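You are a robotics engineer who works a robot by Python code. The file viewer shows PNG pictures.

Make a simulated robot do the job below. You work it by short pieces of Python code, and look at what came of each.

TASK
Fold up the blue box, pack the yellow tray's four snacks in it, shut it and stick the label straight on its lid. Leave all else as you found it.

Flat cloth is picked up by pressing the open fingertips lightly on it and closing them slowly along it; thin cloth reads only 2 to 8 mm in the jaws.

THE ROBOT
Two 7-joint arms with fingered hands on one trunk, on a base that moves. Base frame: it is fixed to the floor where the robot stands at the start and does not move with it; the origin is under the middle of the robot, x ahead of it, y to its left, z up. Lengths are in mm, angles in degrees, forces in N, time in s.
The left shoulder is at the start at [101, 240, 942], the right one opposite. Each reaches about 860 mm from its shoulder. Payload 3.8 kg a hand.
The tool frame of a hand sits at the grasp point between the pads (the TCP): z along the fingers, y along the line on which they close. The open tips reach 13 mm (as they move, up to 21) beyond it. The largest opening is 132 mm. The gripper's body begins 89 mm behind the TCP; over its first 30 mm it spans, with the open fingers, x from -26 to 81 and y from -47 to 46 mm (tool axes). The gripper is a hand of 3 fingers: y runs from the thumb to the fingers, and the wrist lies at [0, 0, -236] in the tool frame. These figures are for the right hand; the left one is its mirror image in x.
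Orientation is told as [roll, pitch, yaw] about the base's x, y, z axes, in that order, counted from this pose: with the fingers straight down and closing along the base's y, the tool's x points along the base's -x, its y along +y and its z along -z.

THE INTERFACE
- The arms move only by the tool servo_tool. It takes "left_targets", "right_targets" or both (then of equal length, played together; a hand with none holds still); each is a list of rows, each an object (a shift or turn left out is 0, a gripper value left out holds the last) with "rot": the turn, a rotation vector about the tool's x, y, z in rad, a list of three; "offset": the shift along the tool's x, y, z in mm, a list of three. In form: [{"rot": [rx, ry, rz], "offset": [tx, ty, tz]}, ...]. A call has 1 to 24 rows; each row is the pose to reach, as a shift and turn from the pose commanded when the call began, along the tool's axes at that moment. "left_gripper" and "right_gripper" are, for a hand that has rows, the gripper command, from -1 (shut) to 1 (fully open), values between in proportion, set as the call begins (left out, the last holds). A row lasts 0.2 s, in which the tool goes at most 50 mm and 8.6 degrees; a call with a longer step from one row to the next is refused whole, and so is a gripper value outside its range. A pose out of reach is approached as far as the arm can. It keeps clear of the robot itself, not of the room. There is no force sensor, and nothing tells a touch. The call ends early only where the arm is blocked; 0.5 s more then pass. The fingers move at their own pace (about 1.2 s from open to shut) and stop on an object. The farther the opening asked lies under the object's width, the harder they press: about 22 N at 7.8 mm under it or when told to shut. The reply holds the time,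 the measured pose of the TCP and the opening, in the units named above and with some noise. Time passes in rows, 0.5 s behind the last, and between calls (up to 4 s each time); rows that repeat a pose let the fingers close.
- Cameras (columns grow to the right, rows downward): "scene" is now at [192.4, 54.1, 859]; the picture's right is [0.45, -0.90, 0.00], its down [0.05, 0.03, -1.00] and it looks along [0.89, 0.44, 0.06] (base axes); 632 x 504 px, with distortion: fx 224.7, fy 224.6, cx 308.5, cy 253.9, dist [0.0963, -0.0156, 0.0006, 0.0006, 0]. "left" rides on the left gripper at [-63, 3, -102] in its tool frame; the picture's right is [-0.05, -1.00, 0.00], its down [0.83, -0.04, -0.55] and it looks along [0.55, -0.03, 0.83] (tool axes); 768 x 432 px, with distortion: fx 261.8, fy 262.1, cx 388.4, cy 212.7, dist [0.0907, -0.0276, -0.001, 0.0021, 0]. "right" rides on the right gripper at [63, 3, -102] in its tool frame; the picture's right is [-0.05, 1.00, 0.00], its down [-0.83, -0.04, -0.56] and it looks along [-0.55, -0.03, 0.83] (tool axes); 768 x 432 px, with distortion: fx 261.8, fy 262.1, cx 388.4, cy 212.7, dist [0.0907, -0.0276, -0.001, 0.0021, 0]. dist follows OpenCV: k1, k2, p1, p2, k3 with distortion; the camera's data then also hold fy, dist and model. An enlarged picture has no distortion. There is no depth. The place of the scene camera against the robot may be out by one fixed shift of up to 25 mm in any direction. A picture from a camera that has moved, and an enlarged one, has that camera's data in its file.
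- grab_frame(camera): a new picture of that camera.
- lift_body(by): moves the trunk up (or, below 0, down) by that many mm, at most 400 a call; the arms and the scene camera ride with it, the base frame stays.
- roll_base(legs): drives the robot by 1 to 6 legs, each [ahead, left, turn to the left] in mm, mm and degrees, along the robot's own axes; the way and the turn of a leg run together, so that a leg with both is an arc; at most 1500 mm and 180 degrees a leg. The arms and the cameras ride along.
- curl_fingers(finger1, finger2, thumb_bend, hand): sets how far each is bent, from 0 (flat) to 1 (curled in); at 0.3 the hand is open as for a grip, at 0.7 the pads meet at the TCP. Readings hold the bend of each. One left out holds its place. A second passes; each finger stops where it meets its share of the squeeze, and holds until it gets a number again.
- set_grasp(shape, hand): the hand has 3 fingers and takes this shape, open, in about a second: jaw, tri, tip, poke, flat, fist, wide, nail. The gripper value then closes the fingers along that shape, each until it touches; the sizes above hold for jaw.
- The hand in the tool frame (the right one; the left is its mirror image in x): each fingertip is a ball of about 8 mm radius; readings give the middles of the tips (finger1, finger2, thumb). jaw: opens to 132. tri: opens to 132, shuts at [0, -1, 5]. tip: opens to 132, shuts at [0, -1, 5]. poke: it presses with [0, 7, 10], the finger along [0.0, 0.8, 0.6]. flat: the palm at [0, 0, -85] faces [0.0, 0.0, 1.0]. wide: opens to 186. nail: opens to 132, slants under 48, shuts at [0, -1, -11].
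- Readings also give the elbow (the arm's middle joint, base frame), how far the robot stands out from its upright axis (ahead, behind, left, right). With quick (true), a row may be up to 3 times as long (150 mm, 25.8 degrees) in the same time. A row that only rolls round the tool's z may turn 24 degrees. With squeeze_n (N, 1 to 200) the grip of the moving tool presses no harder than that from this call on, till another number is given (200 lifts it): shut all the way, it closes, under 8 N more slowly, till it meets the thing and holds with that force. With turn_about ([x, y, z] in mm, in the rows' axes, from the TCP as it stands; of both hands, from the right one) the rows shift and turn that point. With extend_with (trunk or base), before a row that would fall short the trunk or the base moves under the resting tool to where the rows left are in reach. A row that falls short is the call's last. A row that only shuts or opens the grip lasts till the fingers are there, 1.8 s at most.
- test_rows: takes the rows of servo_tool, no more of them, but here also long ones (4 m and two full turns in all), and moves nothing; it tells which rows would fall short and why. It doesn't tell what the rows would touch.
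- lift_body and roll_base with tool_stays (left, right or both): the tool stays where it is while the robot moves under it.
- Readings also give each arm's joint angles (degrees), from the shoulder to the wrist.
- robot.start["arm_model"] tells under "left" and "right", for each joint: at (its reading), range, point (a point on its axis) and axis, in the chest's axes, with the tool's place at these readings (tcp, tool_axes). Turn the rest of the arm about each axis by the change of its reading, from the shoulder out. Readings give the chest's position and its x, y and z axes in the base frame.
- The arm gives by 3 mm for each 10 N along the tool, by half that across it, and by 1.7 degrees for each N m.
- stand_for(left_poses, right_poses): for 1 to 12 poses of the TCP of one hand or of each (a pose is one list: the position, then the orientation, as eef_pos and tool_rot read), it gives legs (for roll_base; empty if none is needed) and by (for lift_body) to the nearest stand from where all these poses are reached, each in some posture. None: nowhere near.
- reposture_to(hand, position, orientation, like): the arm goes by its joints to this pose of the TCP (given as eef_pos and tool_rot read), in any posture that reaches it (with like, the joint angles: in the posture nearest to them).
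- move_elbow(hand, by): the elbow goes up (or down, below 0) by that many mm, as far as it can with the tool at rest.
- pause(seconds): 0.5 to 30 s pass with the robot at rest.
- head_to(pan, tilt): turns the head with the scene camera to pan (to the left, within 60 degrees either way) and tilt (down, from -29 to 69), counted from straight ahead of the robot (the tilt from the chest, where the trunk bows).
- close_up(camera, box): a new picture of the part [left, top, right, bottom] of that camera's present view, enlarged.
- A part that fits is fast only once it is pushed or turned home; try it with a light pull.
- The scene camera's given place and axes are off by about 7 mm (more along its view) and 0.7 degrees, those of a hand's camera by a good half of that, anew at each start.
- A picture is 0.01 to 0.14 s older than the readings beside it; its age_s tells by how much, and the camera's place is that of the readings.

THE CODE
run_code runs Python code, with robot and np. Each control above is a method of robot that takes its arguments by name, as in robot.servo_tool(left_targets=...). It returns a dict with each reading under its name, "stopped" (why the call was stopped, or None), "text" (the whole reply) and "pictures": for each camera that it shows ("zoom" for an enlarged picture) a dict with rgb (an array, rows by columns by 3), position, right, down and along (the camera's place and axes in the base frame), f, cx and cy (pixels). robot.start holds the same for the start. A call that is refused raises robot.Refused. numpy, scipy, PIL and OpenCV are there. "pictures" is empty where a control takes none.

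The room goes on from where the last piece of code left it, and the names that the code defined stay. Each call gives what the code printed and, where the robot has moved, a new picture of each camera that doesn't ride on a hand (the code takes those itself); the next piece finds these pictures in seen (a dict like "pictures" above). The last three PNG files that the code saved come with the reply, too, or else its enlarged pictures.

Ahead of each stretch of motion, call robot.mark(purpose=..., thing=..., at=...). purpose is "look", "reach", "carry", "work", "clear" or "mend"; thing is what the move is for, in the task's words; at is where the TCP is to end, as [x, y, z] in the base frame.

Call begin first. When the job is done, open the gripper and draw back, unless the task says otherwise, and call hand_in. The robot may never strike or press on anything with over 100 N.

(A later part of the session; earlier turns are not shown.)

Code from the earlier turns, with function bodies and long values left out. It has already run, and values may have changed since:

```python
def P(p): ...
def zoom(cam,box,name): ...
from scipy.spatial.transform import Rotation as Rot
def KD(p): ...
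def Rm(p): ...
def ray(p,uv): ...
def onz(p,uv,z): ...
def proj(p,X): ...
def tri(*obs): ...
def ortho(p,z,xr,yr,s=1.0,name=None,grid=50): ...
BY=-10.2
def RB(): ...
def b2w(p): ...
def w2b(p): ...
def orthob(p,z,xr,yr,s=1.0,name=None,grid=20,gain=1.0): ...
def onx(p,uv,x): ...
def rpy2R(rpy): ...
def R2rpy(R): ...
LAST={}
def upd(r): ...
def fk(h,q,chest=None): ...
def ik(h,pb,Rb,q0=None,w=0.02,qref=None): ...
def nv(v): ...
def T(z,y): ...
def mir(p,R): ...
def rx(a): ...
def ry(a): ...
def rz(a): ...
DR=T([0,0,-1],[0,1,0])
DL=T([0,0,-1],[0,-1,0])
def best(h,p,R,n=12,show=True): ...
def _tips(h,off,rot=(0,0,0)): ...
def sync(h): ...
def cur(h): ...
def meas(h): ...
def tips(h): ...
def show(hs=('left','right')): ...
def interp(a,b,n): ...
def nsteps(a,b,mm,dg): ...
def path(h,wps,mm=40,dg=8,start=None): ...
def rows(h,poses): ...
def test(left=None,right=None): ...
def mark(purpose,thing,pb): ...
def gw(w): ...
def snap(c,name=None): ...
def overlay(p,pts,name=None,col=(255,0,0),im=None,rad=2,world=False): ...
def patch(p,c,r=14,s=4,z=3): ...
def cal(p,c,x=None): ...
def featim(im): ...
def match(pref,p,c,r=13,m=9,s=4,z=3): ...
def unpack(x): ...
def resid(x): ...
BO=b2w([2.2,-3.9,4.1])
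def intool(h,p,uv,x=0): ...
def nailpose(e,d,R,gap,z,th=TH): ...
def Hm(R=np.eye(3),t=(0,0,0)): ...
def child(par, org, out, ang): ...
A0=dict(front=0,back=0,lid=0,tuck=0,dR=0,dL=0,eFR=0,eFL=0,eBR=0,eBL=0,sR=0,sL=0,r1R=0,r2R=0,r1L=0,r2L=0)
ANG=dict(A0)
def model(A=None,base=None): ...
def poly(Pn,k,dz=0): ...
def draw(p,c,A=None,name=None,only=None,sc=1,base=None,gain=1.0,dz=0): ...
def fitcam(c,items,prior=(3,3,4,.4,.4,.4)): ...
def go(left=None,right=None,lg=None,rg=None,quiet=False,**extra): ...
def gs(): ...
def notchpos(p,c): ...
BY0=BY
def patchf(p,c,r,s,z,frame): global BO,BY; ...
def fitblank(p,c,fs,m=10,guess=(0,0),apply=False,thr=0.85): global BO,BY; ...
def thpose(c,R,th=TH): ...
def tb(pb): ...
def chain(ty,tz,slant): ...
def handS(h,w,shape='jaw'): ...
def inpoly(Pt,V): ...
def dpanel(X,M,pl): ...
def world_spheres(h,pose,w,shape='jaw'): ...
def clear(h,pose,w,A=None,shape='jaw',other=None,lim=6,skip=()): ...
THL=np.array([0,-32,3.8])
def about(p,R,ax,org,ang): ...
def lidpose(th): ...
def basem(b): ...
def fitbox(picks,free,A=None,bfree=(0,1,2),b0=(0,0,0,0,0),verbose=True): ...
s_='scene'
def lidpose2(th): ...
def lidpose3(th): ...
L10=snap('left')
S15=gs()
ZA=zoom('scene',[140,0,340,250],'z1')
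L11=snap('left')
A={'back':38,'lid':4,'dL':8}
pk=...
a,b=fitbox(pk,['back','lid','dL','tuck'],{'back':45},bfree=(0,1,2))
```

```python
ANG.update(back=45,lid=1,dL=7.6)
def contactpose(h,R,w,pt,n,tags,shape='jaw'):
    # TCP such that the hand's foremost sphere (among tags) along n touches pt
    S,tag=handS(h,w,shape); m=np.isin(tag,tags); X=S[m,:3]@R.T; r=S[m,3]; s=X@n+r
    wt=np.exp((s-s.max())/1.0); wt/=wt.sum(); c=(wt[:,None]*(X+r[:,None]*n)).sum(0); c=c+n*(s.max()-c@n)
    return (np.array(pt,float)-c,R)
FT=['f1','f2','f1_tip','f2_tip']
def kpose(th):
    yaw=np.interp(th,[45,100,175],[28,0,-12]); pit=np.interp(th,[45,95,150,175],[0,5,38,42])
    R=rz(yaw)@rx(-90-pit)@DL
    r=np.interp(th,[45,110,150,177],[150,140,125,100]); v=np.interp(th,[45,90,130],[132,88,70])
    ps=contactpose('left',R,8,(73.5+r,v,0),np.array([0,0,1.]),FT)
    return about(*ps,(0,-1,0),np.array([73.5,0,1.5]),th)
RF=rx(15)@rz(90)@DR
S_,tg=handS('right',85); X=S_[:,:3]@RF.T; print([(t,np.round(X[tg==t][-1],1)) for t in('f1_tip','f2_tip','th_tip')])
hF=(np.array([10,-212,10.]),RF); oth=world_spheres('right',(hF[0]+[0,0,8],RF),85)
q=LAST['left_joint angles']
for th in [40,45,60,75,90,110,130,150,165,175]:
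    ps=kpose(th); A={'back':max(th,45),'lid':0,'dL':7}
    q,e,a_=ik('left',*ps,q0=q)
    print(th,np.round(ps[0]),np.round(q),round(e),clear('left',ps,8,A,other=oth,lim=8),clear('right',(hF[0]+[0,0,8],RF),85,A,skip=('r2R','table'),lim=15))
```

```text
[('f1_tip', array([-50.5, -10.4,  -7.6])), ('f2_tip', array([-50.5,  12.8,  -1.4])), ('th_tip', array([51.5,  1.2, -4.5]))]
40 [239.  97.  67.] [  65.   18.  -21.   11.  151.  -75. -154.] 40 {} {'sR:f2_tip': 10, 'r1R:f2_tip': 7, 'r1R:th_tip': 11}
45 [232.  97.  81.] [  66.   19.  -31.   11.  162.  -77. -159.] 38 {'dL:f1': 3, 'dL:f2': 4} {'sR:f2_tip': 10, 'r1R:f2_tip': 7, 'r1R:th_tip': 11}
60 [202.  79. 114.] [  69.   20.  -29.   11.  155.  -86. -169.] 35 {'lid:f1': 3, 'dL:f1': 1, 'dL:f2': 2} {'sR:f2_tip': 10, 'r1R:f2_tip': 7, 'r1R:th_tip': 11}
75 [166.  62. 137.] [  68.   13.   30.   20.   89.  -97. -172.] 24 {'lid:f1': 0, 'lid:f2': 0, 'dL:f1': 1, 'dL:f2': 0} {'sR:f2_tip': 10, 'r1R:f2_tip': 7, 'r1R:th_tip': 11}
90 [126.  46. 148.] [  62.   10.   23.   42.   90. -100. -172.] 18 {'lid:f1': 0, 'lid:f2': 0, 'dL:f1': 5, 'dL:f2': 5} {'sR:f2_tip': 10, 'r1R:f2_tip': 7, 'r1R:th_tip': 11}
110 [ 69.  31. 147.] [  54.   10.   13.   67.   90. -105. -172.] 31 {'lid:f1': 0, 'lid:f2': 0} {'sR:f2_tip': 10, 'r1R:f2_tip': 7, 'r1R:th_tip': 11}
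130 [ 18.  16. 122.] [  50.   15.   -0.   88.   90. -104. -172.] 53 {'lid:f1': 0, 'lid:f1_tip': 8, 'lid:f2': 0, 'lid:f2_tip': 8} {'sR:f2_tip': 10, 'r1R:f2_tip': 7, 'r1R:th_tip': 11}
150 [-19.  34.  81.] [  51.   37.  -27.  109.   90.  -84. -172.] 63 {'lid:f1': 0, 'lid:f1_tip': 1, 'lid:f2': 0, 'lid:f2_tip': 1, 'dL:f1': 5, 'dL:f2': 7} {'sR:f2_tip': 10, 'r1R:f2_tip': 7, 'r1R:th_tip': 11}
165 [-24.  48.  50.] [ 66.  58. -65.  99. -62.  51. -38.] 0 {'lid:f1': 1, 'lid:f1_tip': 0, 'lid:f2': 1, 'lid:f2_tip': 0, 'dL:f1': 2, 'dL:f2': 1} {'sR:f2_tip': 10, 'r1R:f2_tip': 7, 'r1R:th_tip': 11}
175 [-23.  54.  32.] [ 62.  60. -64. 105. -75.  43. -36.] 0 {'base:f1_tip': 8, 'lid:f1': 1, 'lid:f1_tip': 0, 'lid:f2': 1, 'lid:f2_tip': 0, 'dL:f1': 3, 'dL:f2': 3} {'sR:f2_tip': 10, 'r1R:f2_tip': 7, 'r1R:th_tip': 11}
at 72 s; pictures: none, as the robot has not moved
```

```python
def touch(h,R,w,tipname,pt,n,A,panels,shape='jaw',far=60,dense=None):
    # slide the hand along n from 'far' behind until it touches one of the panels; pt: where the named tip centre is when on the mid-plane
    S,tag=handS(h,w,shape); X=S[:,:3]@R.T; c=X[tag==tipname][-1]; Pn=model(A); n=np.array(n,float)
    for dd in np.arange(-far,10,0.5):
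        p=np.array(pt,float)+n*dd-c
        if min((dpanel(X+p,*Pn[k])-S[:,3]).min() for k in panels)<=0: break
    return (p,R)
def ppose(th,w=45):
    yaw=np.interp(th,[45,100,175],[15,-5,-15]); pit=np.interp(th,[45,80,110,145,175],[-28,-8,10,38,50])
    R=rz(yaw)@rx(-90-pit)@rz(90)@DL
    r=np.interp(th,[45,110,150,177],[160,155,135,105]); v=np.interp(th,[45,70,100,130],[135,118,92,82])
    ps=touch('left',R,w,'f1_tip',(73.5+r,v,1.5),(0,0,1),dict(A0,dL=6),['lid','dL'])
    return about(*ps,(0,-1,0),np.array([73.5,0,1.5]),th)
R_=rx(-90)@rz(90)@DL; print('camera side',-R_[:,0],'fingers',R_[:,1])
hF=(np.array([10,-212,10.]),RF); oth=world_spheres('right',(hF[0]+[0,0,8],RF),85)
q=[60,45,-40,70,110,-55,-30]
for th in [40,45,60,75,90,110,130,150,165,175]:
    ps=ppose(th); A={'back':max(th,45),'lid':0,'dL':7}
    q,e,a_=ik('left',*ps,q0=q)
    print(th,np.round(ps[0]),np.round(q),round(e),clear('left',ps,45,A,other=oth,lim=8))
```

```text
camera side [-0. -0.  1.] fingers [ 1. -0.  0.]
40 [190. 137.  61.] [ 49.  23.   0.  54.  94. -65. -26.] 0 {'eBL:th': -1}
45 [185. 137.  71.] [ 47.  23.   2.  58.  95. -64. -29.] 0 {'eBL:th': -6, 'dL:f1': 1, 'dL:f1_tip': 8}
60 [163. 128.  97.] [ 49.  22.   5.  53. 103. -74. -52.] 0 {'eBL:th': 1, 'dL:f1': 1, 'dL:f1_tip': 8}
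75 [132. 118. 117.] [ 51.  23.   2.  49. 110. -83. -70.] 0 {'eBL:th': 6, 'dL:f1': 1, 'dL:f1_tip': 5}
90 [ 95. 107. 128.] [ 52.  27.  -5.  53. 116. -88. -83.] 0 {'lid:f1': 7, 'lid:f1_tip': 0, 'dL:f1': 0, 'dL:f1_tip': 0}
110 [ 51.  95. 126.] [ 52.  33. -16.  61. 120. -90. -99.] 0 {'lid:f1': 1, 'lid:f1_tip': -1, 'dL:f1': 1, 'dL:f1_tip': 2}
130 [ 17.  86. 104.] [  56.   39.  -29.   69.  120.  -89. -114.] 0 {'lid:f1': 6, 'lid:f1_tip': 0}
150 [-6. 84. 72.] [  57.   47.  -39.   84.  112.  -81. -120.] 0 {'lid:f1_tip': 0}
165 [-5. 84. 45.] [  55.   51.  -43.   95.  102.  -70. -121.] 0 {'back:th_tip': 7, 'lid:f1_tip': 0}
175 [-1. 84. 29.] [  56.   55.  -49.  101.   93.  -61. -119.] 0 {'back:th_tip': 7, 'lid:f1_tip': 0}
at 72 s; pictures: none, as the robot has not moved
```

```python
def ppose(th,w=12):
    yaw=np.interp(th,[45,100,175],[12,-5,-15]); pit=np.interp(th,[45,80,110,145,175],[-26,-8,10,38,52])
    R=rz(yaw)@rx(-90-pit)@rz(90)@DL
    r=np.interp(th,[45,110,150,177],[168,158,125,88]); v=np.interp(th,[45,70,100,130],[132,115,90,80])
    ps=touch('left',R,w,'f1_tip',(73.5+r,v,1.5),(0,0,1),dict(A0,dL=6),['lid','dL','back'])
    return about(*ps,(0,-1,0),np.array([73.5,0,1.5]),th)
for th in [38,45,60,90,110,130,150,165,175]:
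    ps=ppose(th); A={'back':max(th,45),'lid':0,'dL':7}
    print(th,np.round(ps[0]),clear('left',ps,12,A,other=oth,lim=8))
pa,Ra=cur('left'); p38=ppose(38)
out1=(pa+[-8,75,0],Ra)
pl=path('left',[out1+(25,)]); 
pl+=interp(out1,(p38[0]+[-8,62,12],p38[1]),12)
pl+=interp(pl[-1],p38,3)
pb,Rb=cur('right')
pr=path('right',[(pb+[0,0,28],None,28)]); pr+=interp(pr[-1],(np.array([10,-212,34.]),RF),13); pr+=interp(pr[-1],(np.array([10,-212,11.5]),RF),4)
print(len(pl),len(pr))
for i,(a_,b_) in enumerate(zip(pl,pr)):
    c1=clear('left',a_,45 if i<3 else 20,lim=5); c2=clear('right',b_,132 if i<2 else 90,lim=5,skip=('table',))
    if c1 or c2: print(i,c1,c2)
test(pl,pr)
```

```text
38 [211. 138.  73.] {}
45 [202. 138.  89.] {'dL:f1': 1, 'dL:f1_tip': 7}
60 [174. 128. 117.] {'dL:f1': 1, 'dL:f1_tip': 8}
90 [ 95. 104. 149.] {'lid:f1': 4, 'lid:f1_tip': 0, 'dL:f1': 0, 'dL:f1_tip': 0}
110 [ 45.  91. 145.] {'lid:f1': 2, 'lid:f1_tip': 0, 'dL:f1': 2, 'dL:f1_tip': 2}
130 [  9.  81. 114.] {'lid:f1': 6, 'lid:f1_tip': 0}
150 [-11.  79.  76.] {'lid:f1_tip': 0}
165 [-8. 78. 45.] {'back:th_tip': 7, 'lid:f1_tip': 0, 'lid:th_tip': 7}
175 [ 0. 77. 29.] {'base:f1_tip': 8, 'back:th_tip': 6, 'lid:f1_tip': 0}
19 18
15 {} {'r2R:f1_tip': 4}
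16 {} {'r2R:f1_tip': -2, 'r2R:f2_tip': 5, 'r2R:th_tip': 1}
17 {} {'r1R:f2_tip': 1, 'r2R:f1_tip': -7, 'r2R:f2_tip': -1, 'r2R:th_tip': -5}
TEST: every row is in reach
at 72 s; pictures: scene
```

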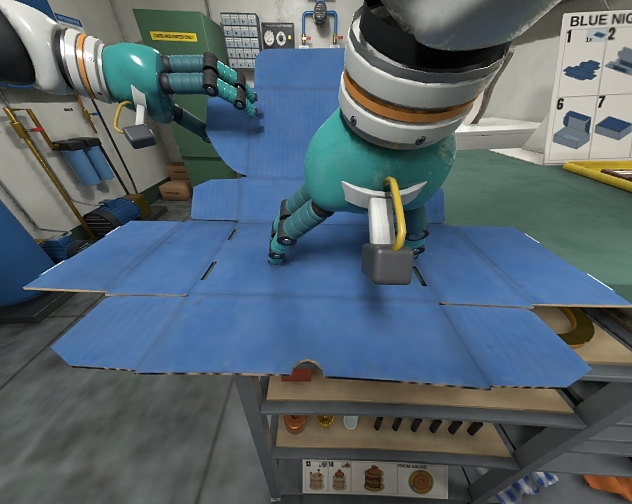

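```python
RF=ry(1.2)@rx(15)@rz(90)@DR
pr=path('right',[(pb+[0,0,28],None,28)]); pr+=interp(pr[-1],(np.array([10,-212,34.]),RF),13); pr+=interp(pr[-1],(np.array([10,-212,10.5]),RF),4)
mark('reach','blue box',p38[0])
go(pl[:4],pr[:4],quiet=True)
go(pl[4:],pr[4:],lg=gw(12),rg=gw(85))
S16=gs(); L12=snap('left'); draw(S16,'scene',name='scene'); print(LAST['left_fingertips'],LAST['right_fingertips'])
```

```text
left meas [211.27 138.36  74.3 ] err [ 0.05 -0.01  1.65] rot err [ 0.03 -0.17 -0.04] w 11.4 bend [0.67, 0.67, 0.67] q [ 64.  36. -40.  37. 138. -59. -40.]
    tips [[217.4, 130.8, 90.4], [229.5, 141.8, 72.2], [201.4, 131.3, 64.5]]
right meas [  11.45 -211.42   19.7 ] err [1.45 0.58 9.2 ] rot err [-0.39  0.54  0.11] w 85.2 bend [0.44, 0.44, 0.44] q [  89.   67.  -93.   98.  108.  -60. -135.]
    tips [[-39.1, -221.1, 14.0], [-38.4, -199.5, 19.4], [62.9, -210.2, 14.3]]
[[-12.6, 12.9, 5.5], [11.9, 13.4, 5.1], [-0.3, -15.0, 4.3]] [[11.1, 50.4, 4.6], [-11.2, 49.8, 4.8], [-0.1, -51.6, 4.0]]
at 78 s; pictures: scene, left.png, scene.png
```

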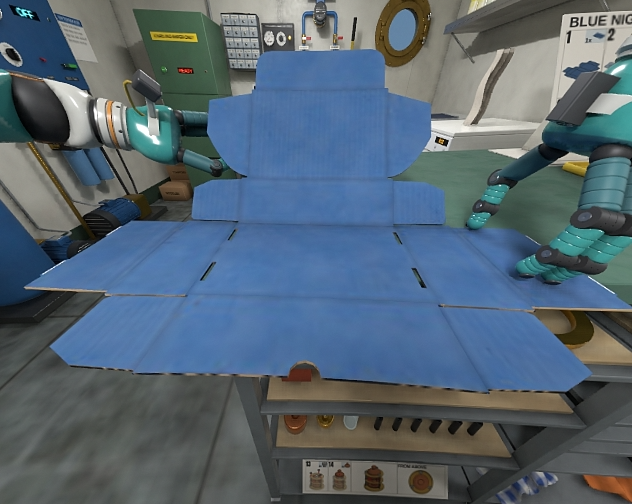

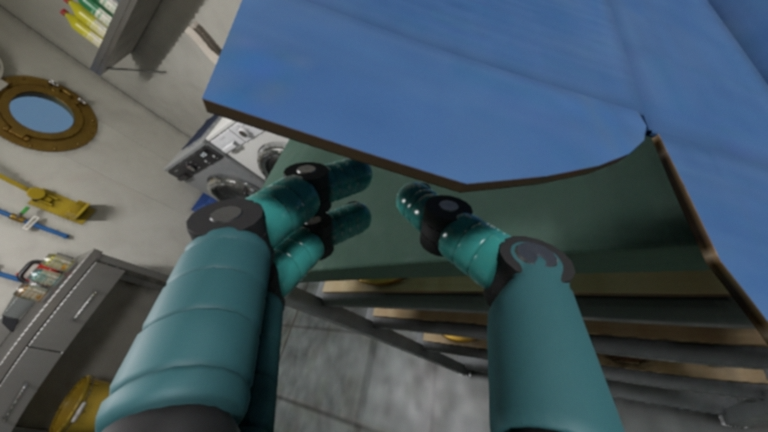

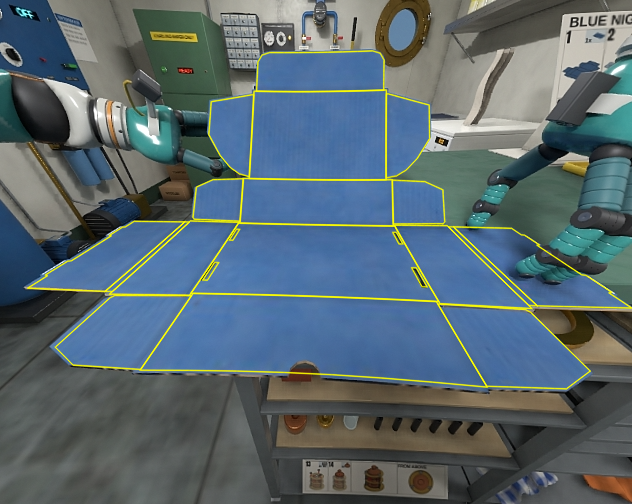

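```python
pl=[ppose(t) for t in [44,50,57,64,71,78,85,92,99,105,111,117,123,129,135,141]]
print(max(np.degrees(Rot.from_matrix(b[1]@a[1].T).magnitude()) for a,b in zip(pl[:-1],pl[1:])))
pl=path('left',pl,mm=40,dg=8.4); print(len(pl))
if test(pl):
    mark('work','blue box',pl[-1][0])
    go(pl); show(['right'])
    S17=gs(); L13=snap('left'); draw(S17,'scene',{'back':137,'lid':8},name='scene')
```

```text
8.650243131291832
20
TEST: every row is in reach
left meas [-3.57 79.89 97.1 ] err [0.85 0.29 4.14] rot err [-0.16 -0.32 -0.17] w 11.5 bend [0.66, 0.67, 0.67] q [  56.   42.  -32.   79.  114.  -87. -116.]
    tips [[-24.2, 79.5, 95.6], [-8.1, 66.7, 109.5], [6.7, 79.2, 85.4]]
right meas [  11.14 -211.38   20.2 ] err [1.14 0.62 9.7 ] rot err [-0.49  0.64  0.13] w 85.6 bend [0.44, 0.44, 0.44] q [  89.   67.  -93.   98.  108.  -60. -135.]
    tips [[-39.4, -221.1, 14.6], [-38.7, -199.4, 20.0], [62.6, -210.2, 14.7]]
at 83 s; pictures: scene, left.png, scene.png
```

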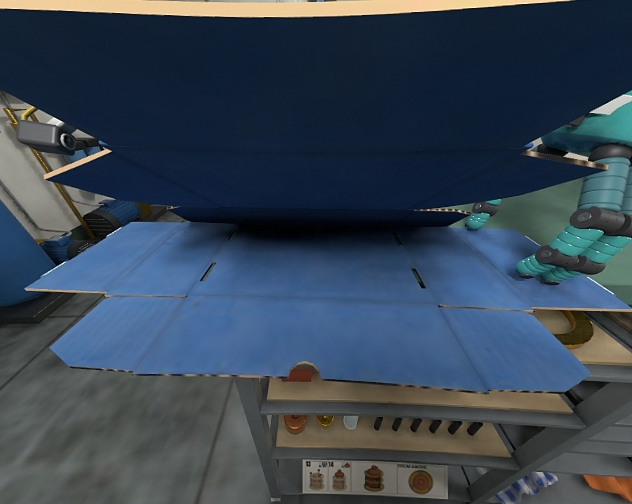

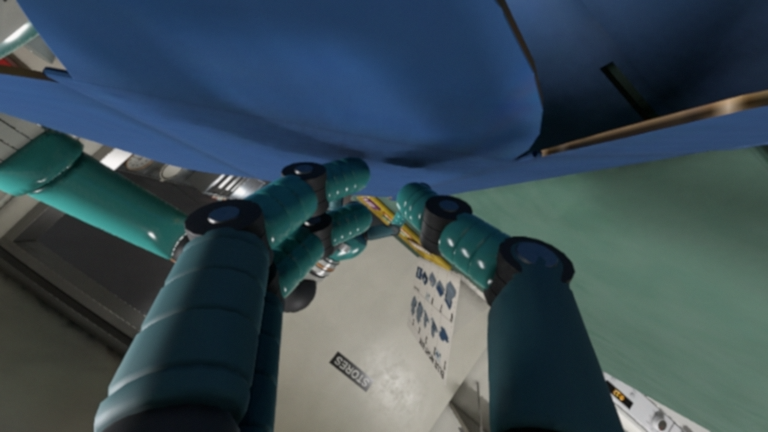

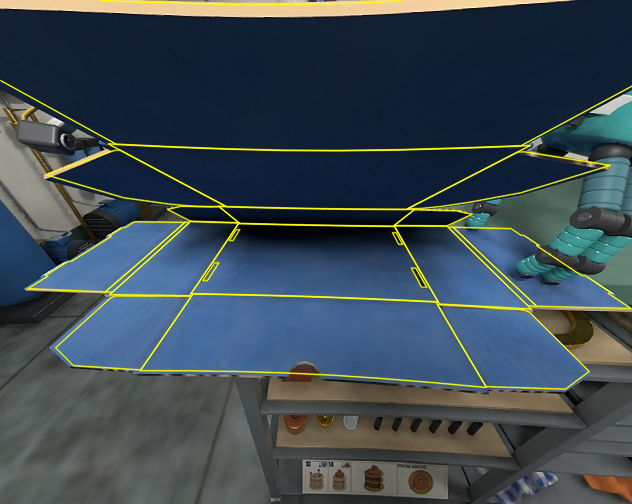

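```python
pl=path('left',[ppose(t) for t in [147,153,158,163,167,170]],dg=8.4)
mark('work','blue box',pl[-1][0])
go(pl); show(['right'])
S18=gs(); L14=snap('left'); draw(S18,'scene',{'back':167,'lid':5},name='scene'); draw(L14,'left',{'back':167,'lid':5},name='left');
```

```text
left meas [-8.54 75.93 50.3 ] err [-4.39 -1.62 13.94] rot err [-0.49 -0.11 -0.71] w 11.8 bend [0.67, 0.67, 0.77] q [  53.   48.  -38.   98.   92.  -74. -118.]
    tips [[-25.1, 79.0, 41.8], [-17.8, 60.8, 55.9], [-4.1, 77.8, 49.6]]
right meas [   9.84 -212.49   19.2 ] err [-0.16 -0.49  8.7 ] rot err [-0.39  0.73  0.16] w 83.8 bend [0.45, 0.44, 0.44] q [  89.   67.  -93.   98.  108.  -60. -135.]
    tips [[-39.4, -223.1, 12.6], [-40.0, -200.6, 19.1], [60.5, -211.0, 13.8]]
at 85 s; pictures: scene, scene.png, left.png
```

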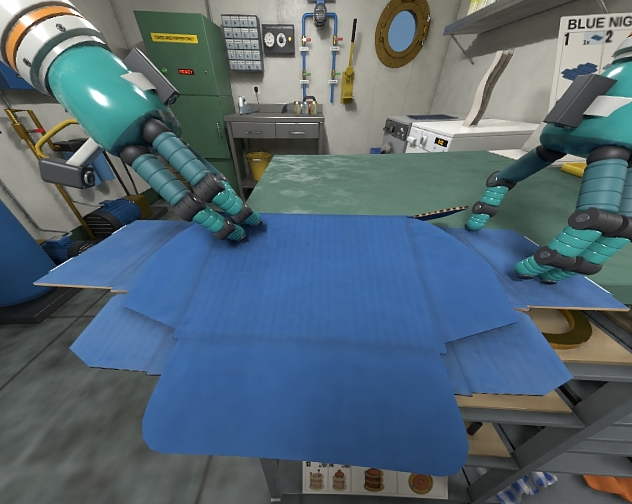

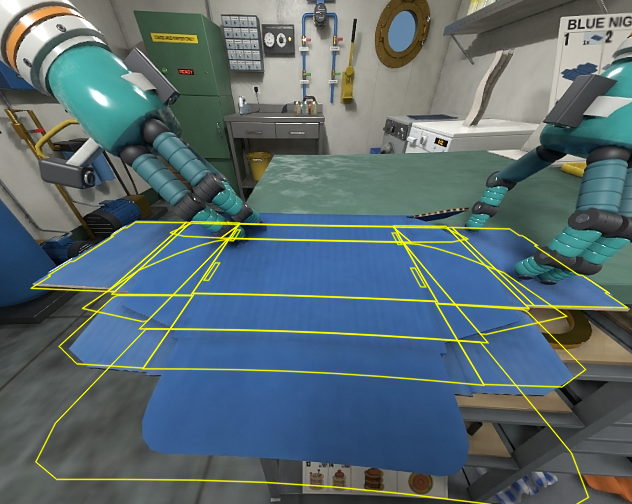

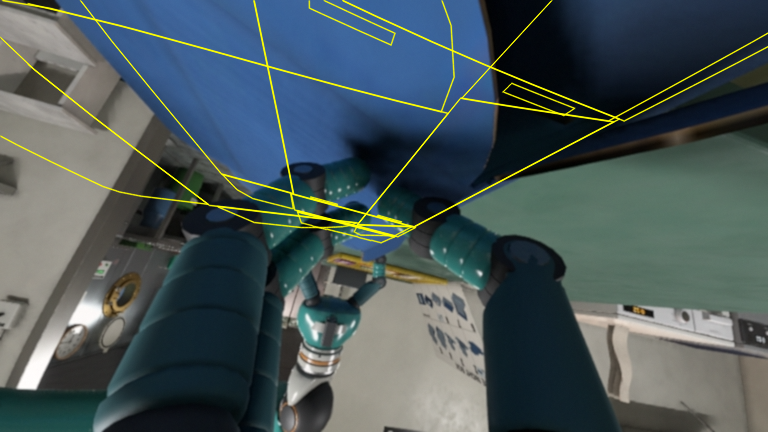

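```python
ZA=zoom('scene',[380,180,540,300],'z1')
ZB=zoom('scene',[20,190,260,400],'z2')
pk=[(S18,s_,'lid',(145.5,104,-1.5),(175,337)),(S18,s_,'lid',(145.5,-104,-1.5),(447,353)),(S18,s_,'lid',(0,-104,-1.5),(411,218)),(S18,s_,'dR',(63,118,-1.5),(519,321)),(S18,s_,'tuck',(66.5,-82,-1.5),(441,474)),(S18,s_,'tuck',(66.5,82,-1.5),(165,453)),
(S18,s_,'eBR',(70,55,-1.5),(468,207)),(S18,s_,'r2R',(70,-69.5,1.5),(628,307)),(S18,s_,'sR',(72,-76,1.5),(528,308)),(S18,s_,'eFR',(70,-55,1.5),(573,376)),(S18,s_,'eFL',(70,55,1.5),(70,347)),(S18,s_,'r2L',(70,69.5,1.5),(33,283))]
a,b=fitbox(pk,['back','lid','dR','tuck','front','eBR'],{'back':147,'lid':35},bfree=(0,1,2))
draw(S18,'scene',a,name='scene',base=basem(b));
```

```text
{'back': 143.1, 'lid': 55.3, 'dR': 2.8, 'tuck': 5.7, 'front': -11.0, 'eBR': -10.8} base [ 1.69  0.72 -0.69  0.    0.  ] res mm [0.7 2.6 8.8 0.9 1.7 1.8 1.9 0.7 1.3 1.2 1.2 0.7]
at 86 s; pictures: z1.png, z2.png, scene.png
```

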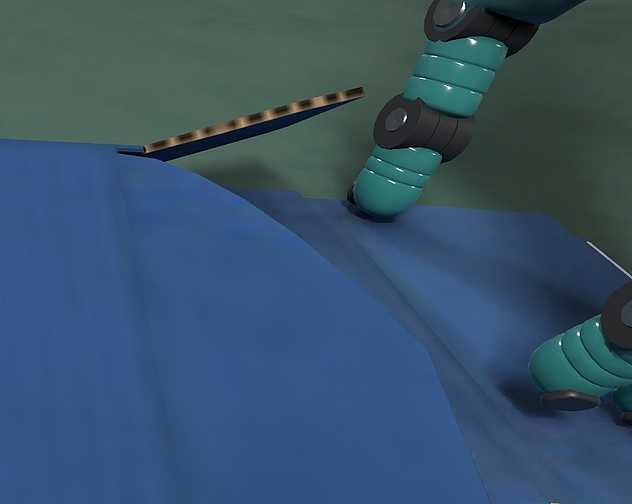

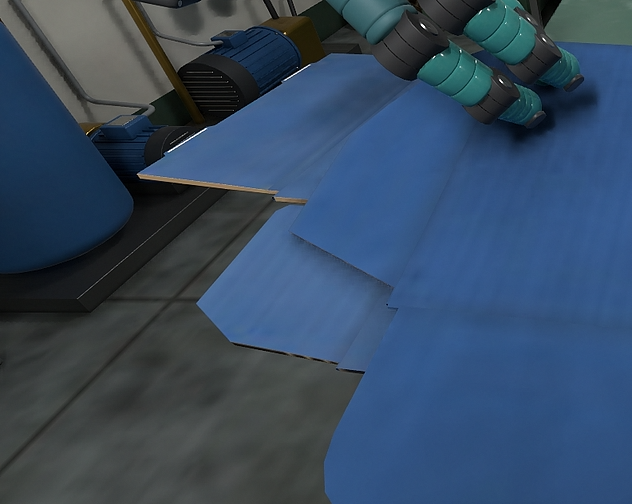

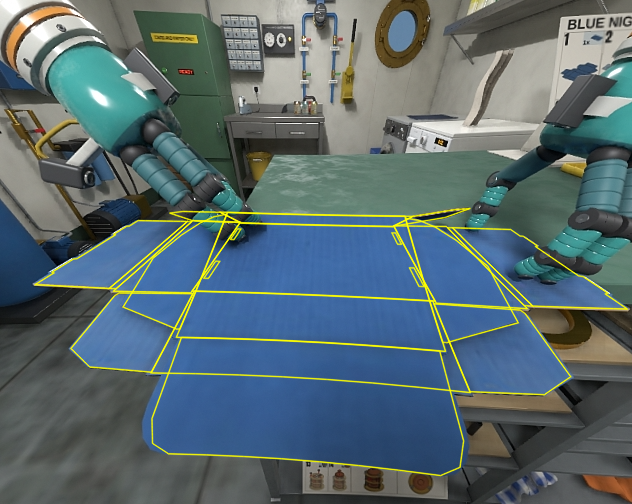

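```python
pl=path('left',[ppose(t) for t in [163,154,145,136,127,118,109,100,91,82,74,66]],dg=8.4)
if test(pl):
    mark('clear','blue box',pl[-1][0])
    go(pl); show(['right'])
    S19=gs(); L15=snap('left'); draw(S19,'scene',{'back':60,'lid':22},name='scene'); draw(L15,'left',{'back':60,'lid':22},name='left');
```

```text
TEST: every row is in reach
left meas [159.2  124.21 126.9 ] err [-1.7   0.18  0.01] rot err [-0.21 -0.22  0.09] w 12.9 bend [0.66, 0.67, 0.66] q [ 56.  36. -27.  49. 138. -68. -66.]
    tips [[155.6, 117.7, 144.2], [176.4, 123.8, 134.1], [154.1, 119.4, 112.6]]
right meas [  11.45 -210.49   19.4 ] err [1.45 1.51 8.9 ] rot err [-0.19  0.44 -0.12] w 85.6 bend [0.44, 0.44, 0.44] q [  89.   67.  -92.   98.  108.  -59. -135.]
    tips [[-39.4, -220.5, 12.2], [-38.4, -198.3, 19.1], [63.4, -209.8, 13.2]]
at 92 s; pictures: scene, scene.png, left.png
```

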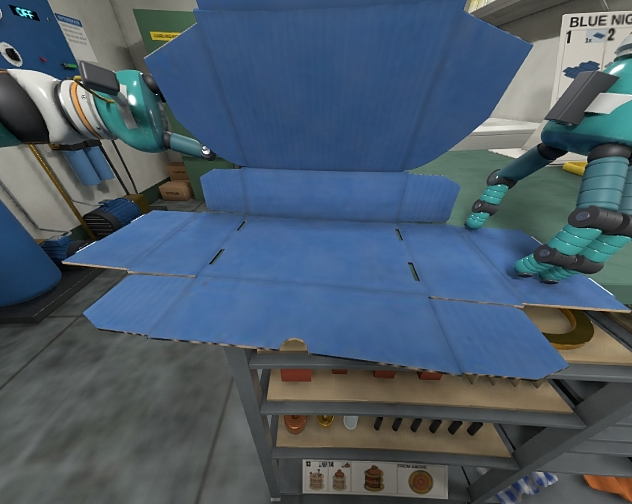

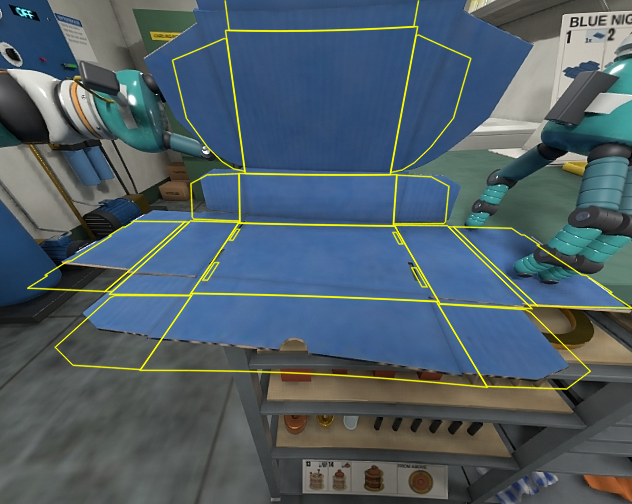

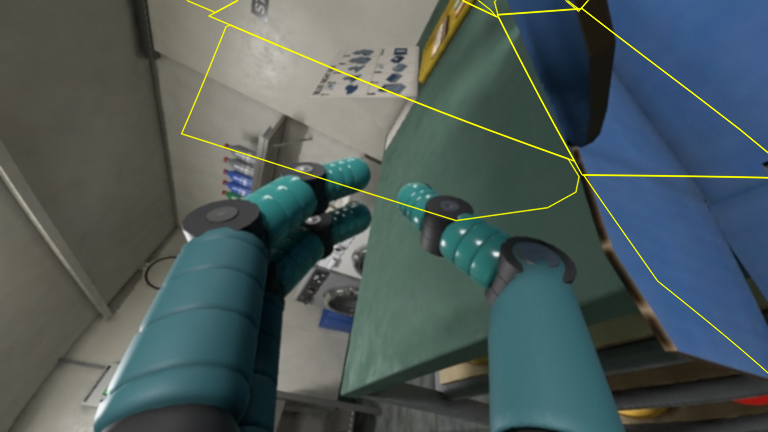

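```python
ZA=zoom('scene',[130,0,340,260],'z1')
ZB=zoom('scene',[370,130,580,320],'z2')
ZC=zoom('scene',[50,190,320,370],'z3')
```

```text
at 92 s; pictures: z1.png, z2.png, z3.png
```

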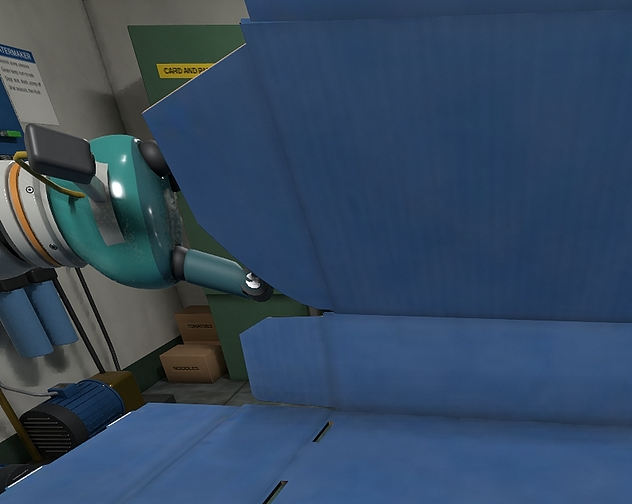

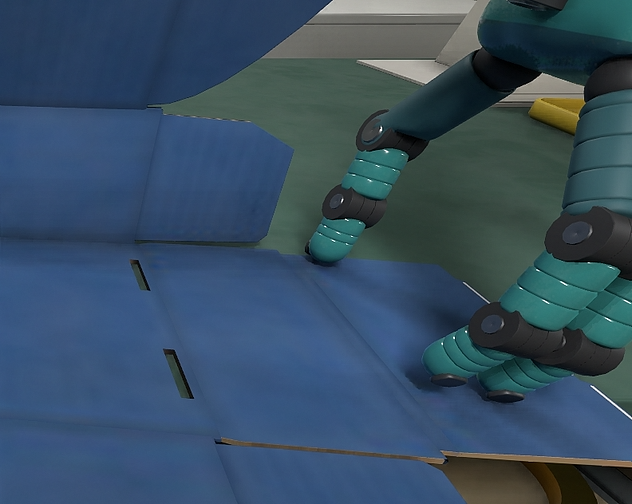

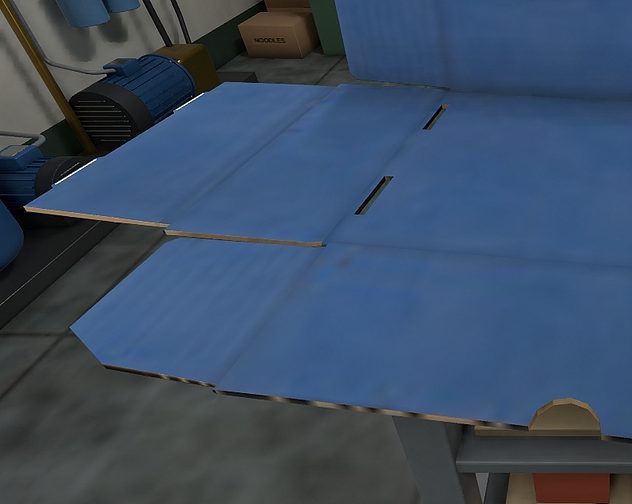

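```python
pk=[(ZC,s_,'base',(54.5,110,1.5),(446,105)),(ZC,s_,'base',(24.5,110,1.5),(426,129)),(ZC,s_,'base',(-24.5,110,1.5),(389,177)),(ZC,s_,'base',(-54.5,110,1.5),(358,214)),
(ZB,s_,'base',(54.5,-110,1.5),(135,260)),(ZB,s_,'base',(24.5,-110,1.5),(145,290)),(ZB,s_,'base',(-24.5,-110,1.5),(168,349)),(ZB,s_,'base',(-54.5,-110,1.5),(188,398)),
(ZC,s_,'r2L',(70,69.5,1.5),(24,207)),(ZC,s_,'r2L',(70,-69.5,1.5),(222,82)),(ZC,s_,'front',(71.5,-113,1.5),(214,389)),(ZC,s_,'eFL',(70,55,1.5),(69,329)),(S19,s_,'front',(71.5,113,1.5),(464,373)),
(ZA,s_,'eBL',(70,-55,1.5),(239,336)),(ZA,s_,'eBL',(46,-68,1.5),(268,318)),(ZA,s_,'back',(71.5,113,1.5),(322,314)),(ZB,s_,'back',(71.5,-113,1.5),(162,109)),(ZB,s_,'eBR',(70,55,1.5),(294,150)),
(ZA,s_,'lid',(145.5,104,1.5),(241,20)),(ZA,s_,'dL',(63,-118,1.5),(142,113)),(S19,s_,'dR',(63,118,1.5),(533,44)),(S19,s_,'lid',(145.5,-104,1.5),(467,2))]
a,b=fitbox(pk,['back','lid','dL','dR','front','eBR','eBL','sL'],{'back':70,'lid':25},bfree=(0,1,2))
def applybase(b):
    global BO,BY
    BO=b2w([b[0],b[1],0]); BY=BY+b[2]; print('box in table frame',tb([0,0,0]),round(BY-BY0,1))
applybase(b); ANG.update(a)
draw(S19,'scene',name='scene',dz=1.5); draw(L15,'left',name='left'); show()
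```

```text
{'back': 81.9, 'lid': 32.9, 'dL': 3.4, 'dR': -3.2, 'front': -0.8, 'eBR': -5.1, 'eBL': -5.8, 'sL': 0.2} base [15.22 -1.05 -4.42  0.    0.  ] res mm [0.5 0.2 0.3 0.8 0.4 1.  1.4 0.9 2.6 2.5 1.2 2.  1.  3.  3.1 2.3 0.6 2.6 5.4 0.4 0.5 1.3]
box in table frame [-112.55  203.93    0.  ] -6.7
left meas [133.91 135.97 126.9 ] err [-1.71  0.05  0.01] rot err [-0.19 -0.23  0.09] w 12.9 bend [0.66, 0.67, 0.66] q [ 56.  36. -27.  49. 138. -68. -66.]
    tips [[130.8, 129.2, 144.2], [151.1, 136.8, 134.1], [129.2, 130.8, 112.6]]
right meas [  12.37 -209.11   19.4 ] err [1.33 1.61 8.9 ] rot err [-0.23  0.43 -0.12] w 85.6 bend [0.44, 0.44, 0.44] q [  89.   67.  -92.   98.  108.  -59. -135.]
    tips [[-37.6, -223.0, 12.2], [-38.2, -200.8, 19.1], [64.1, -204.4, 13.2]]
at 92 s; pictures: scene.png, left.png
```

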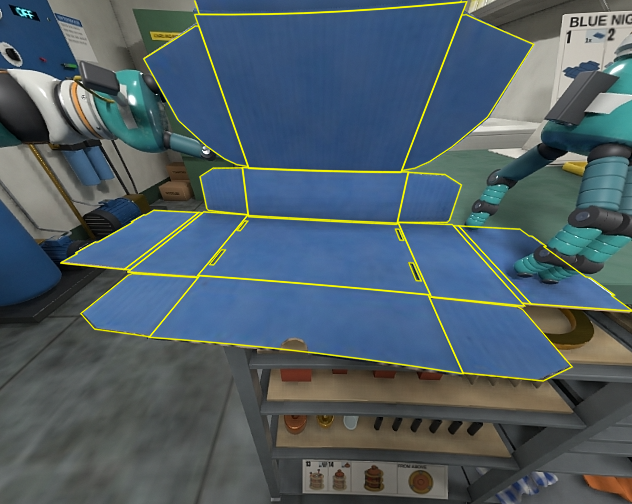

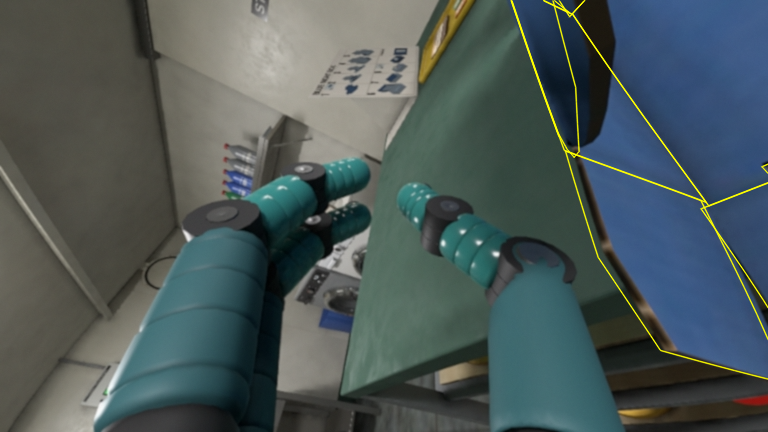

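```python
def Rcouple(phi,yaw=12):
    # hand from the left; thumb->fingers direction phi degrees from +u in the u-z plane
    return rz(yaw)@ry(-phi)@rx(-90)@rz(90)@DL
W=105; THW=np.array([0,-61.5,4.5])
def cpose(tu,tz,phi,v=97): return thpose((tu,v,tz),Rcouple(phi),THW)
RB_=ry(-27)@DR
hB=(np.array([8,-12,20.]),RB_); oth=world_spheres('right',hB,0)
print(clear('right',hB,0,skip=('base','table'),lim=15))
for args,A in [((112,50,138),{}),((112,50,143),{}),((108,50,130),{}),((100,52,115),{'back':78,'lid':15}),((92,54,95),{'back':84,'lid':-8}),((87,55,80),{'back':88,'lid':-22}),((85,55,72),{'back':90,'lid':-30})]:
    ps=cpose(*args); q,e,a_=ik('left',*ps)
    print(args,np.round(ps[0]),np.round(q),round(e),clear('left',ps,W,A,other=oth,lim=8))
```

```text
{}
(112, 50, 138) [66. 92. 91.] [  44.   21.   -0.   61.  109.  -82. -130.] 0 {'eBL:th': -11}
(112, 50, 143) [63. 91. 87.] [  43.   20.    0.   61.  109.  -82. -136.] 0 {'eBL:th': -11}
(108, 50, 130) [68. 93. 97.] [  45.   22.   -1.   61.  110.  -82. -122.] 0 {'eBL:th': -11, 'lid:f2': 0, 'lid:f2_tip': -3, 'dL:f2': -1, 'dL:f2_tip': 1}
(100, 52, 115) [ 74.  96. 108.] [  46.   23.   -2.   60.  111.  -81. -106.] 0 {'back:th': 3, 'back:th_tip': 4, 'eBL:th': -11, 'eBL:th_tip': 3}
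(92, 54, 95) [ 86. 100. 115.] [ 49.  23.  -2.  56. 112. -82. -87.] 0 {'back:th': -1, 'back:th_tip': 0, 'eBL:th': -11, 'eBL:th_tip': -1, 'lid:f2_tip': 4, 'dL:f2': 7, 'dL:f2_tip': 5}
(87, 55, 80) [ 97. 104. 116.] [ 52.  23.  -2.  51. 112. -84. -74.] 0 {'back:th': -3, 'back:th_tip': -2, 'eBL:th': -10, 'eBL:th_tip': -4, 'lid:f2_tip': -8, 'dL:f2': -6, 'dL:f2_tip': -8}
(85, 55, 72) [103. 105. 113.] [ 53.  23.  -1.  47. 111. -85. -68.] 0 {'back:th': -4, 'back:th_tip': -3, 'eBL:th': -10, 'eBL:th_tip': -5, 'lid:f2_tip': -4, 'dL:f2': -11, 'dL:f2_tip': -9}
at 92 s; pictures: none, as the robot has not moved
```

```python
def cpose(tu,tz,phi,v=95,yaw=6): return thpose((tu,v,tz),Rcouple(phi,yaw),THW)
def mind(h,ps,w,A,panels,tags,shape='jaw'):
    X,r,tag=world_spheres(h,ps,w,shape); m=np.isin(tag,tags); Pn=model(A)
    return min((dpanel(X[m],*Pn[k])-r[m]).min() for k in panels)
sched=[]
for wall,lid in [(80,28),(80,15),(82,0),(84,-12),(85,-22),(85,-29)]:
    M=model({'back':wall})['back'][0]; c=M[:3,:3]@[56,95,-11]+M[:3,3]
    for phi in np.arange(160,30,-0.5):
        if mind('left',cpose(c[0],c[2],phi),W,{'back':wall,'lid':lid},['lid'],FT)<=0: break
    ps=cpose(c[0],c[2],phi); sched.append((c[0],c[2],phi)); q,e,a_=ik('left',*ps)
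    print(wall,lid,np.round(c),phi,np.round(q),round(e),clear('left',ps,W,{'back':wall,'lid':lid},other=oth,lim=5))
pin=cpose(112,52,141); print(clear('left',pin,W,other=oth,lim=10))
pa,Ra=cur('left')
pl=path('left',[(pa+[0,62,0],Ra,22)]); n1=len(pl)
pre=(pin[0]+[-8,112,0],pin[1])
pl+=interp(pl[-1],pre,10); n2=len(pl)
pl+=interp(pre,pin,5)
pb,Rb=cur('right')
pr=path('right',[(pb+[0,0,30],None,30)]); pr+=interp(pr[-1],(np.array([-25,-140,60.]),Rot.from_matrix(RB_@Rb.T).__pow__(0.6).as_matrix()@Rb),8); pr+=interp(pr[-1],(np.array([8,-12,36.]),RB_),6); pr+=interp(pr[-1],(np.array([8,-12,12.]),RB_),3)
print(len(pl),len(pr))
for i,(a_,b_) in enumerate(zip(pl,pr)):
    c1=clear('left',a_,12 if i<n1 else W,lim=6); c2=clear('right',b_,85 if i<5 else 30,lim=10,skip=('table',))
    if c1 or c2: print(i,c1,c2)
test(pl,pr)
S_,tg=handS('right',0); X=S_[:,:3]@RB_.T; print([(t,np.round(X[tg==t][-1],1)) for t in('f1_tip','f2_tip','th_tip')])
```

```text
80 28 [94. 95. 55.] 119.0 [  50.   24.   -4.   54.  115.  -88. -113.] 0 {'back:th': 1, 'back:th_tip': 1, 'eBL:th': -10, 'eBL:th_tip': 1, 'lid:f2': 2, 'lid:f2_tip': -1, 'dL:f2': -4, 'dL:f2_tip': 1}
80 15 [94. 95. 55.] 108.0 [  52.   24.   -4.   50.  115.  -88. -104.] 0 {'back:th': 0, 'back:th_tip': 0, 'eBL:th': -10, 'eBL:th_tip': 0, 'lid:f2': 4, 'lid:f2_tip': -1, 'dL:f2': -3, 'dL:f2_tip': 1}
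82 0 [92. 95. 55.] 97.0 [ 55.  24.  -4.  45. 115. -89. -94.] 0 {'back:th': -1, 'back:th_tip': 0, 'eBL:th': -11, 'eBL:th_tip': -1, 'lid:f2_tip': -1, 'dL:f2': -3, 'dL:f2_tip': 1}
84 -12 [90. 95. 56.] 88.5 [ 57.  23.  -4.  41. 114. -90. -87.] 0 {'back:th': -1, 'back:th_tip': -1, 'eBL:th': -11, 'eBL:th_tip': -2, 'lid:f2_tip': 0, 'dL:f2': -4, 'dL:f2_tip': 0}
85 -22 [89. 95. 56.] 80.5 [ 60.  23.  -3.  36. 113. -92. -82.] 0 {'back:th': -2, 'back:th_tip': -2, 'eBL:th': -11, 'eBL:th_tip': -2, 'lid:f2_tip': 0, 'dL:f2': -4, 'dL:f2_tip': 1}
85 -29 [89. 95. 56.] 74.0 [ 63.  22.  -1.  29. 111. -94. -78.] 0 {'back:th': -3, 'back:th_tip': -2, 'eBL:th': -11, 'eBL:th_tip': -3, 'lid:f2_tip': 0, 'dL:f2': -5, 'dL:f2_tip': 0}
{'eBL:th': -9, 'dL:f2': 7}
18 18
15 {} {'base:f1_tip': 7}
16 {'eBL:th': -4} {'base:f1_tip': -1, 'base:th_tip': 4}
17 {'eBL:th': -9} {'base:f1': 6, 'base:f1_tip': -8, 'base:f2_tip': 2, 'base:th_tip': -4}
TEST: every row is in reach
[('f1_tip', array([-8.6,  8. , -9.6])), ('f2_tip', array([12.8,  8. ,  1.3])), ('th_tip', array([ 2.1, -9. , -4.2]))]
at 92 s; pictures: scene
```

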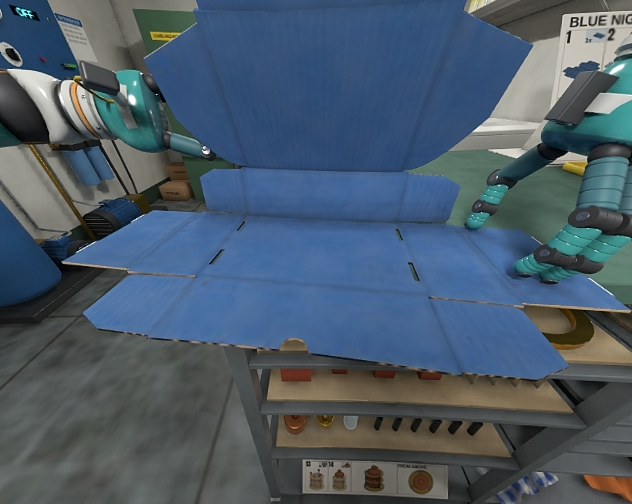

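```python
pr=pr[:-3]+interp(pr[-4],(np.array([8,-12,14.]),RB_),3)
mark('reach','blue box',pl[n2][0])
go(pl[:n1],pr[:n1],quiet=True)
go(pl[n1:n2+1],pr[n1:],lg=gw(W),rg=gw(6))
S20=gs(); L16=snap('left'); draw(S20,'scene',name='scene',dz=1.5); draw(L16,'left',name='left');
```

```text
left meas [ 55.92 186.43  91.5 ] err [-1.67  2.35  0.8 ] rot err [-0.06 -0.01 -0.22] w 104.9 bend [0.38, 0.38, 0.38] q [  54.   35.  -18.   36.  131.  -95. -148.]
    tips [[3.1, 175.8, 119.9], [17.3, 176.9, 138.1], [103.5, 186.7, 52.9]]
right meas [  8.39 -10.84  13.4 ] err [ 0.39  1.16 -0.6 ] rot err [-0.09  0.2   0.01] w 5.7 bend [0.73, 0.73, 0.88] q [ 96.  32. -93. 102.  61. -75.  15.]
    tips [[-7.0, 0.1, 17.6], [14.0, 0.9, 29.0], [2.4, -23.1, 23.9]]
at 97 s; pictures: scene, scene.png, left.png
```

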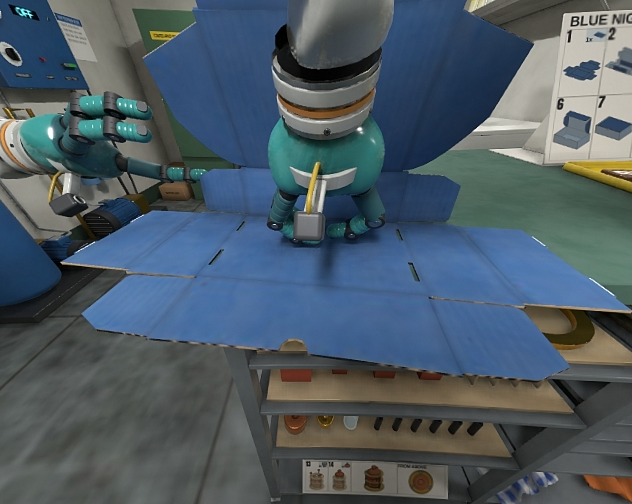

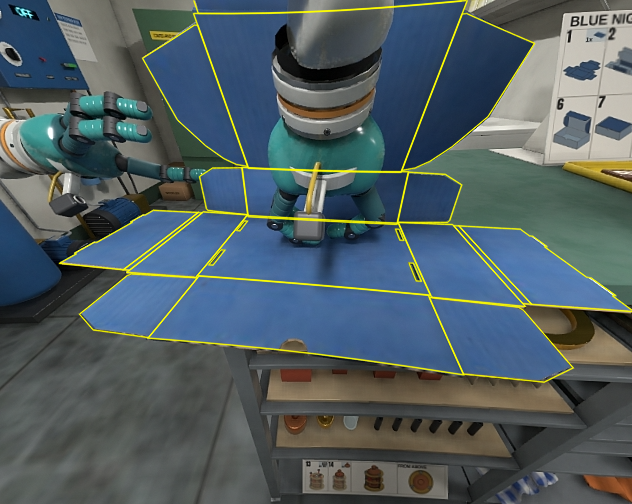

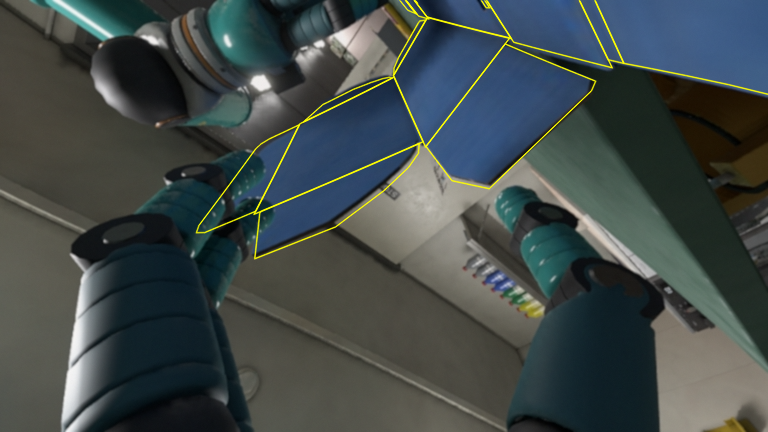

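```python
mark('reach','blue box',pin[0])
pr=path('right',[((8,-12,1.),RB_,5)])
pl=[cur('left')]+interp(cur('left'),pin,5)
go(pl,pr); print(LAST['right_fingertips'])
S20=gs(); L16=snap('left'); draw(S20,'scene',name='scene',dz=1.5); draw(L16,'left',name='left');
```

```text
left meas [64.3  95.34 90.8 ] err [0.3  0.86 0.1 ] rot err [ 0.    0.   -0.24] w 104.9 bend [0.38, 0.38, 0.38] q [  52.   30.  -22.   50.  132.  -82. -144.]
    tips [[11.5, 84.7, 119.2], [25.7, 85.8, 137.4], [111.6, 95.8, 52.1]]
right meas [  7.81 -10.28   7.4 ] err [-0.19  1.72  6.4 ] rot err [ 0.54  0.3  -0.07] w 5.4 bend [0.74, 0.73, 0.88] q [ 96.  32. -93. 102.  60. -74.  15.]
    tips [[-8.2, -0.2, 12.6], [13.5, 1.3, 23.1], [1.8, -22.7, 17.8]]
[[12.0, 10.1, -11.8], [-12.1, 11.7, -11.4], [0.6, -12.3, -12.1]]
at 99 s; pictures: scene, scene.png, left.png
```

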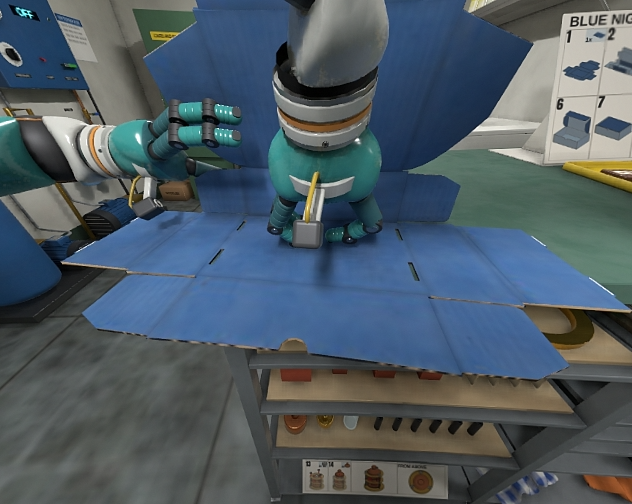

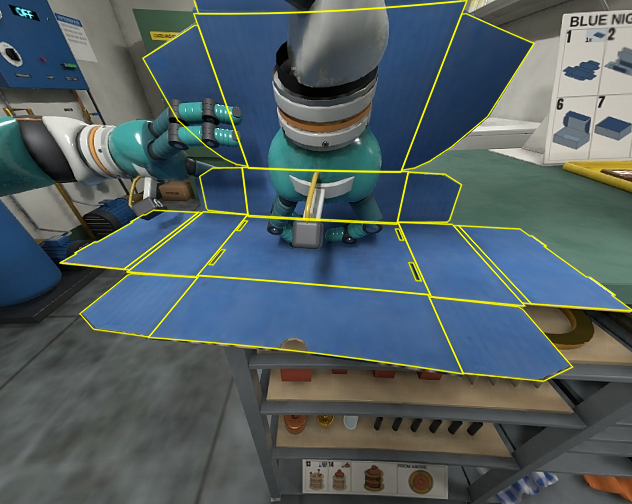

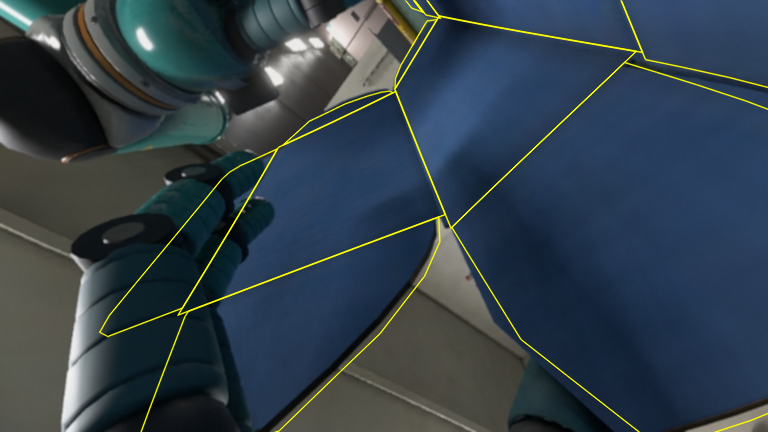

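```python
pl=path('left',[cpose(103,54,130)]+[cpose(*s_) for s_ in sched],dg=6)
s_='scene'
if test(pl):
    mark('work','blue box',pl[-1][0])
    go(pl+[pl[-1]]*3); show(['right'])
    S21=gs(); L17=snap('left'); A={'back':85,'lid':-29}
    draw(S21,'scene',A,name='scene',dz=1.5); draw(L17,'left',A,name='left');
```

```text
TEST: every row is in reach
left meas [106.04 102.76 116.5 ] err [0.31 1.52 1.05] rot err [ 0.28 -0.78  0.01] w 105.3 bend [0.38, 0.38, 0.38] q [ 65.  28. -30.  28. 139. -88. -84.]
    tips [[110.9, 97.7, 177.0], [135.1, 101.4, 172.1], [90.5, 97.2, 57.9]]
right meas [  7.5 -11.    7.5] err [-0.5  1.   6.5] rot err [0.36 0.3  0.14] w 5.9 bend [0.73, 0.73, 0.88] q [ 95.  32. -93. 102.  60. -74.  15.]
    tips [[-8.2, -0.7, 11.6], [13.2, 0.6, 23.2], [1.6, -23.4, 18.0]]
at 103 s; pictures: scene, scene.png, left.png
```

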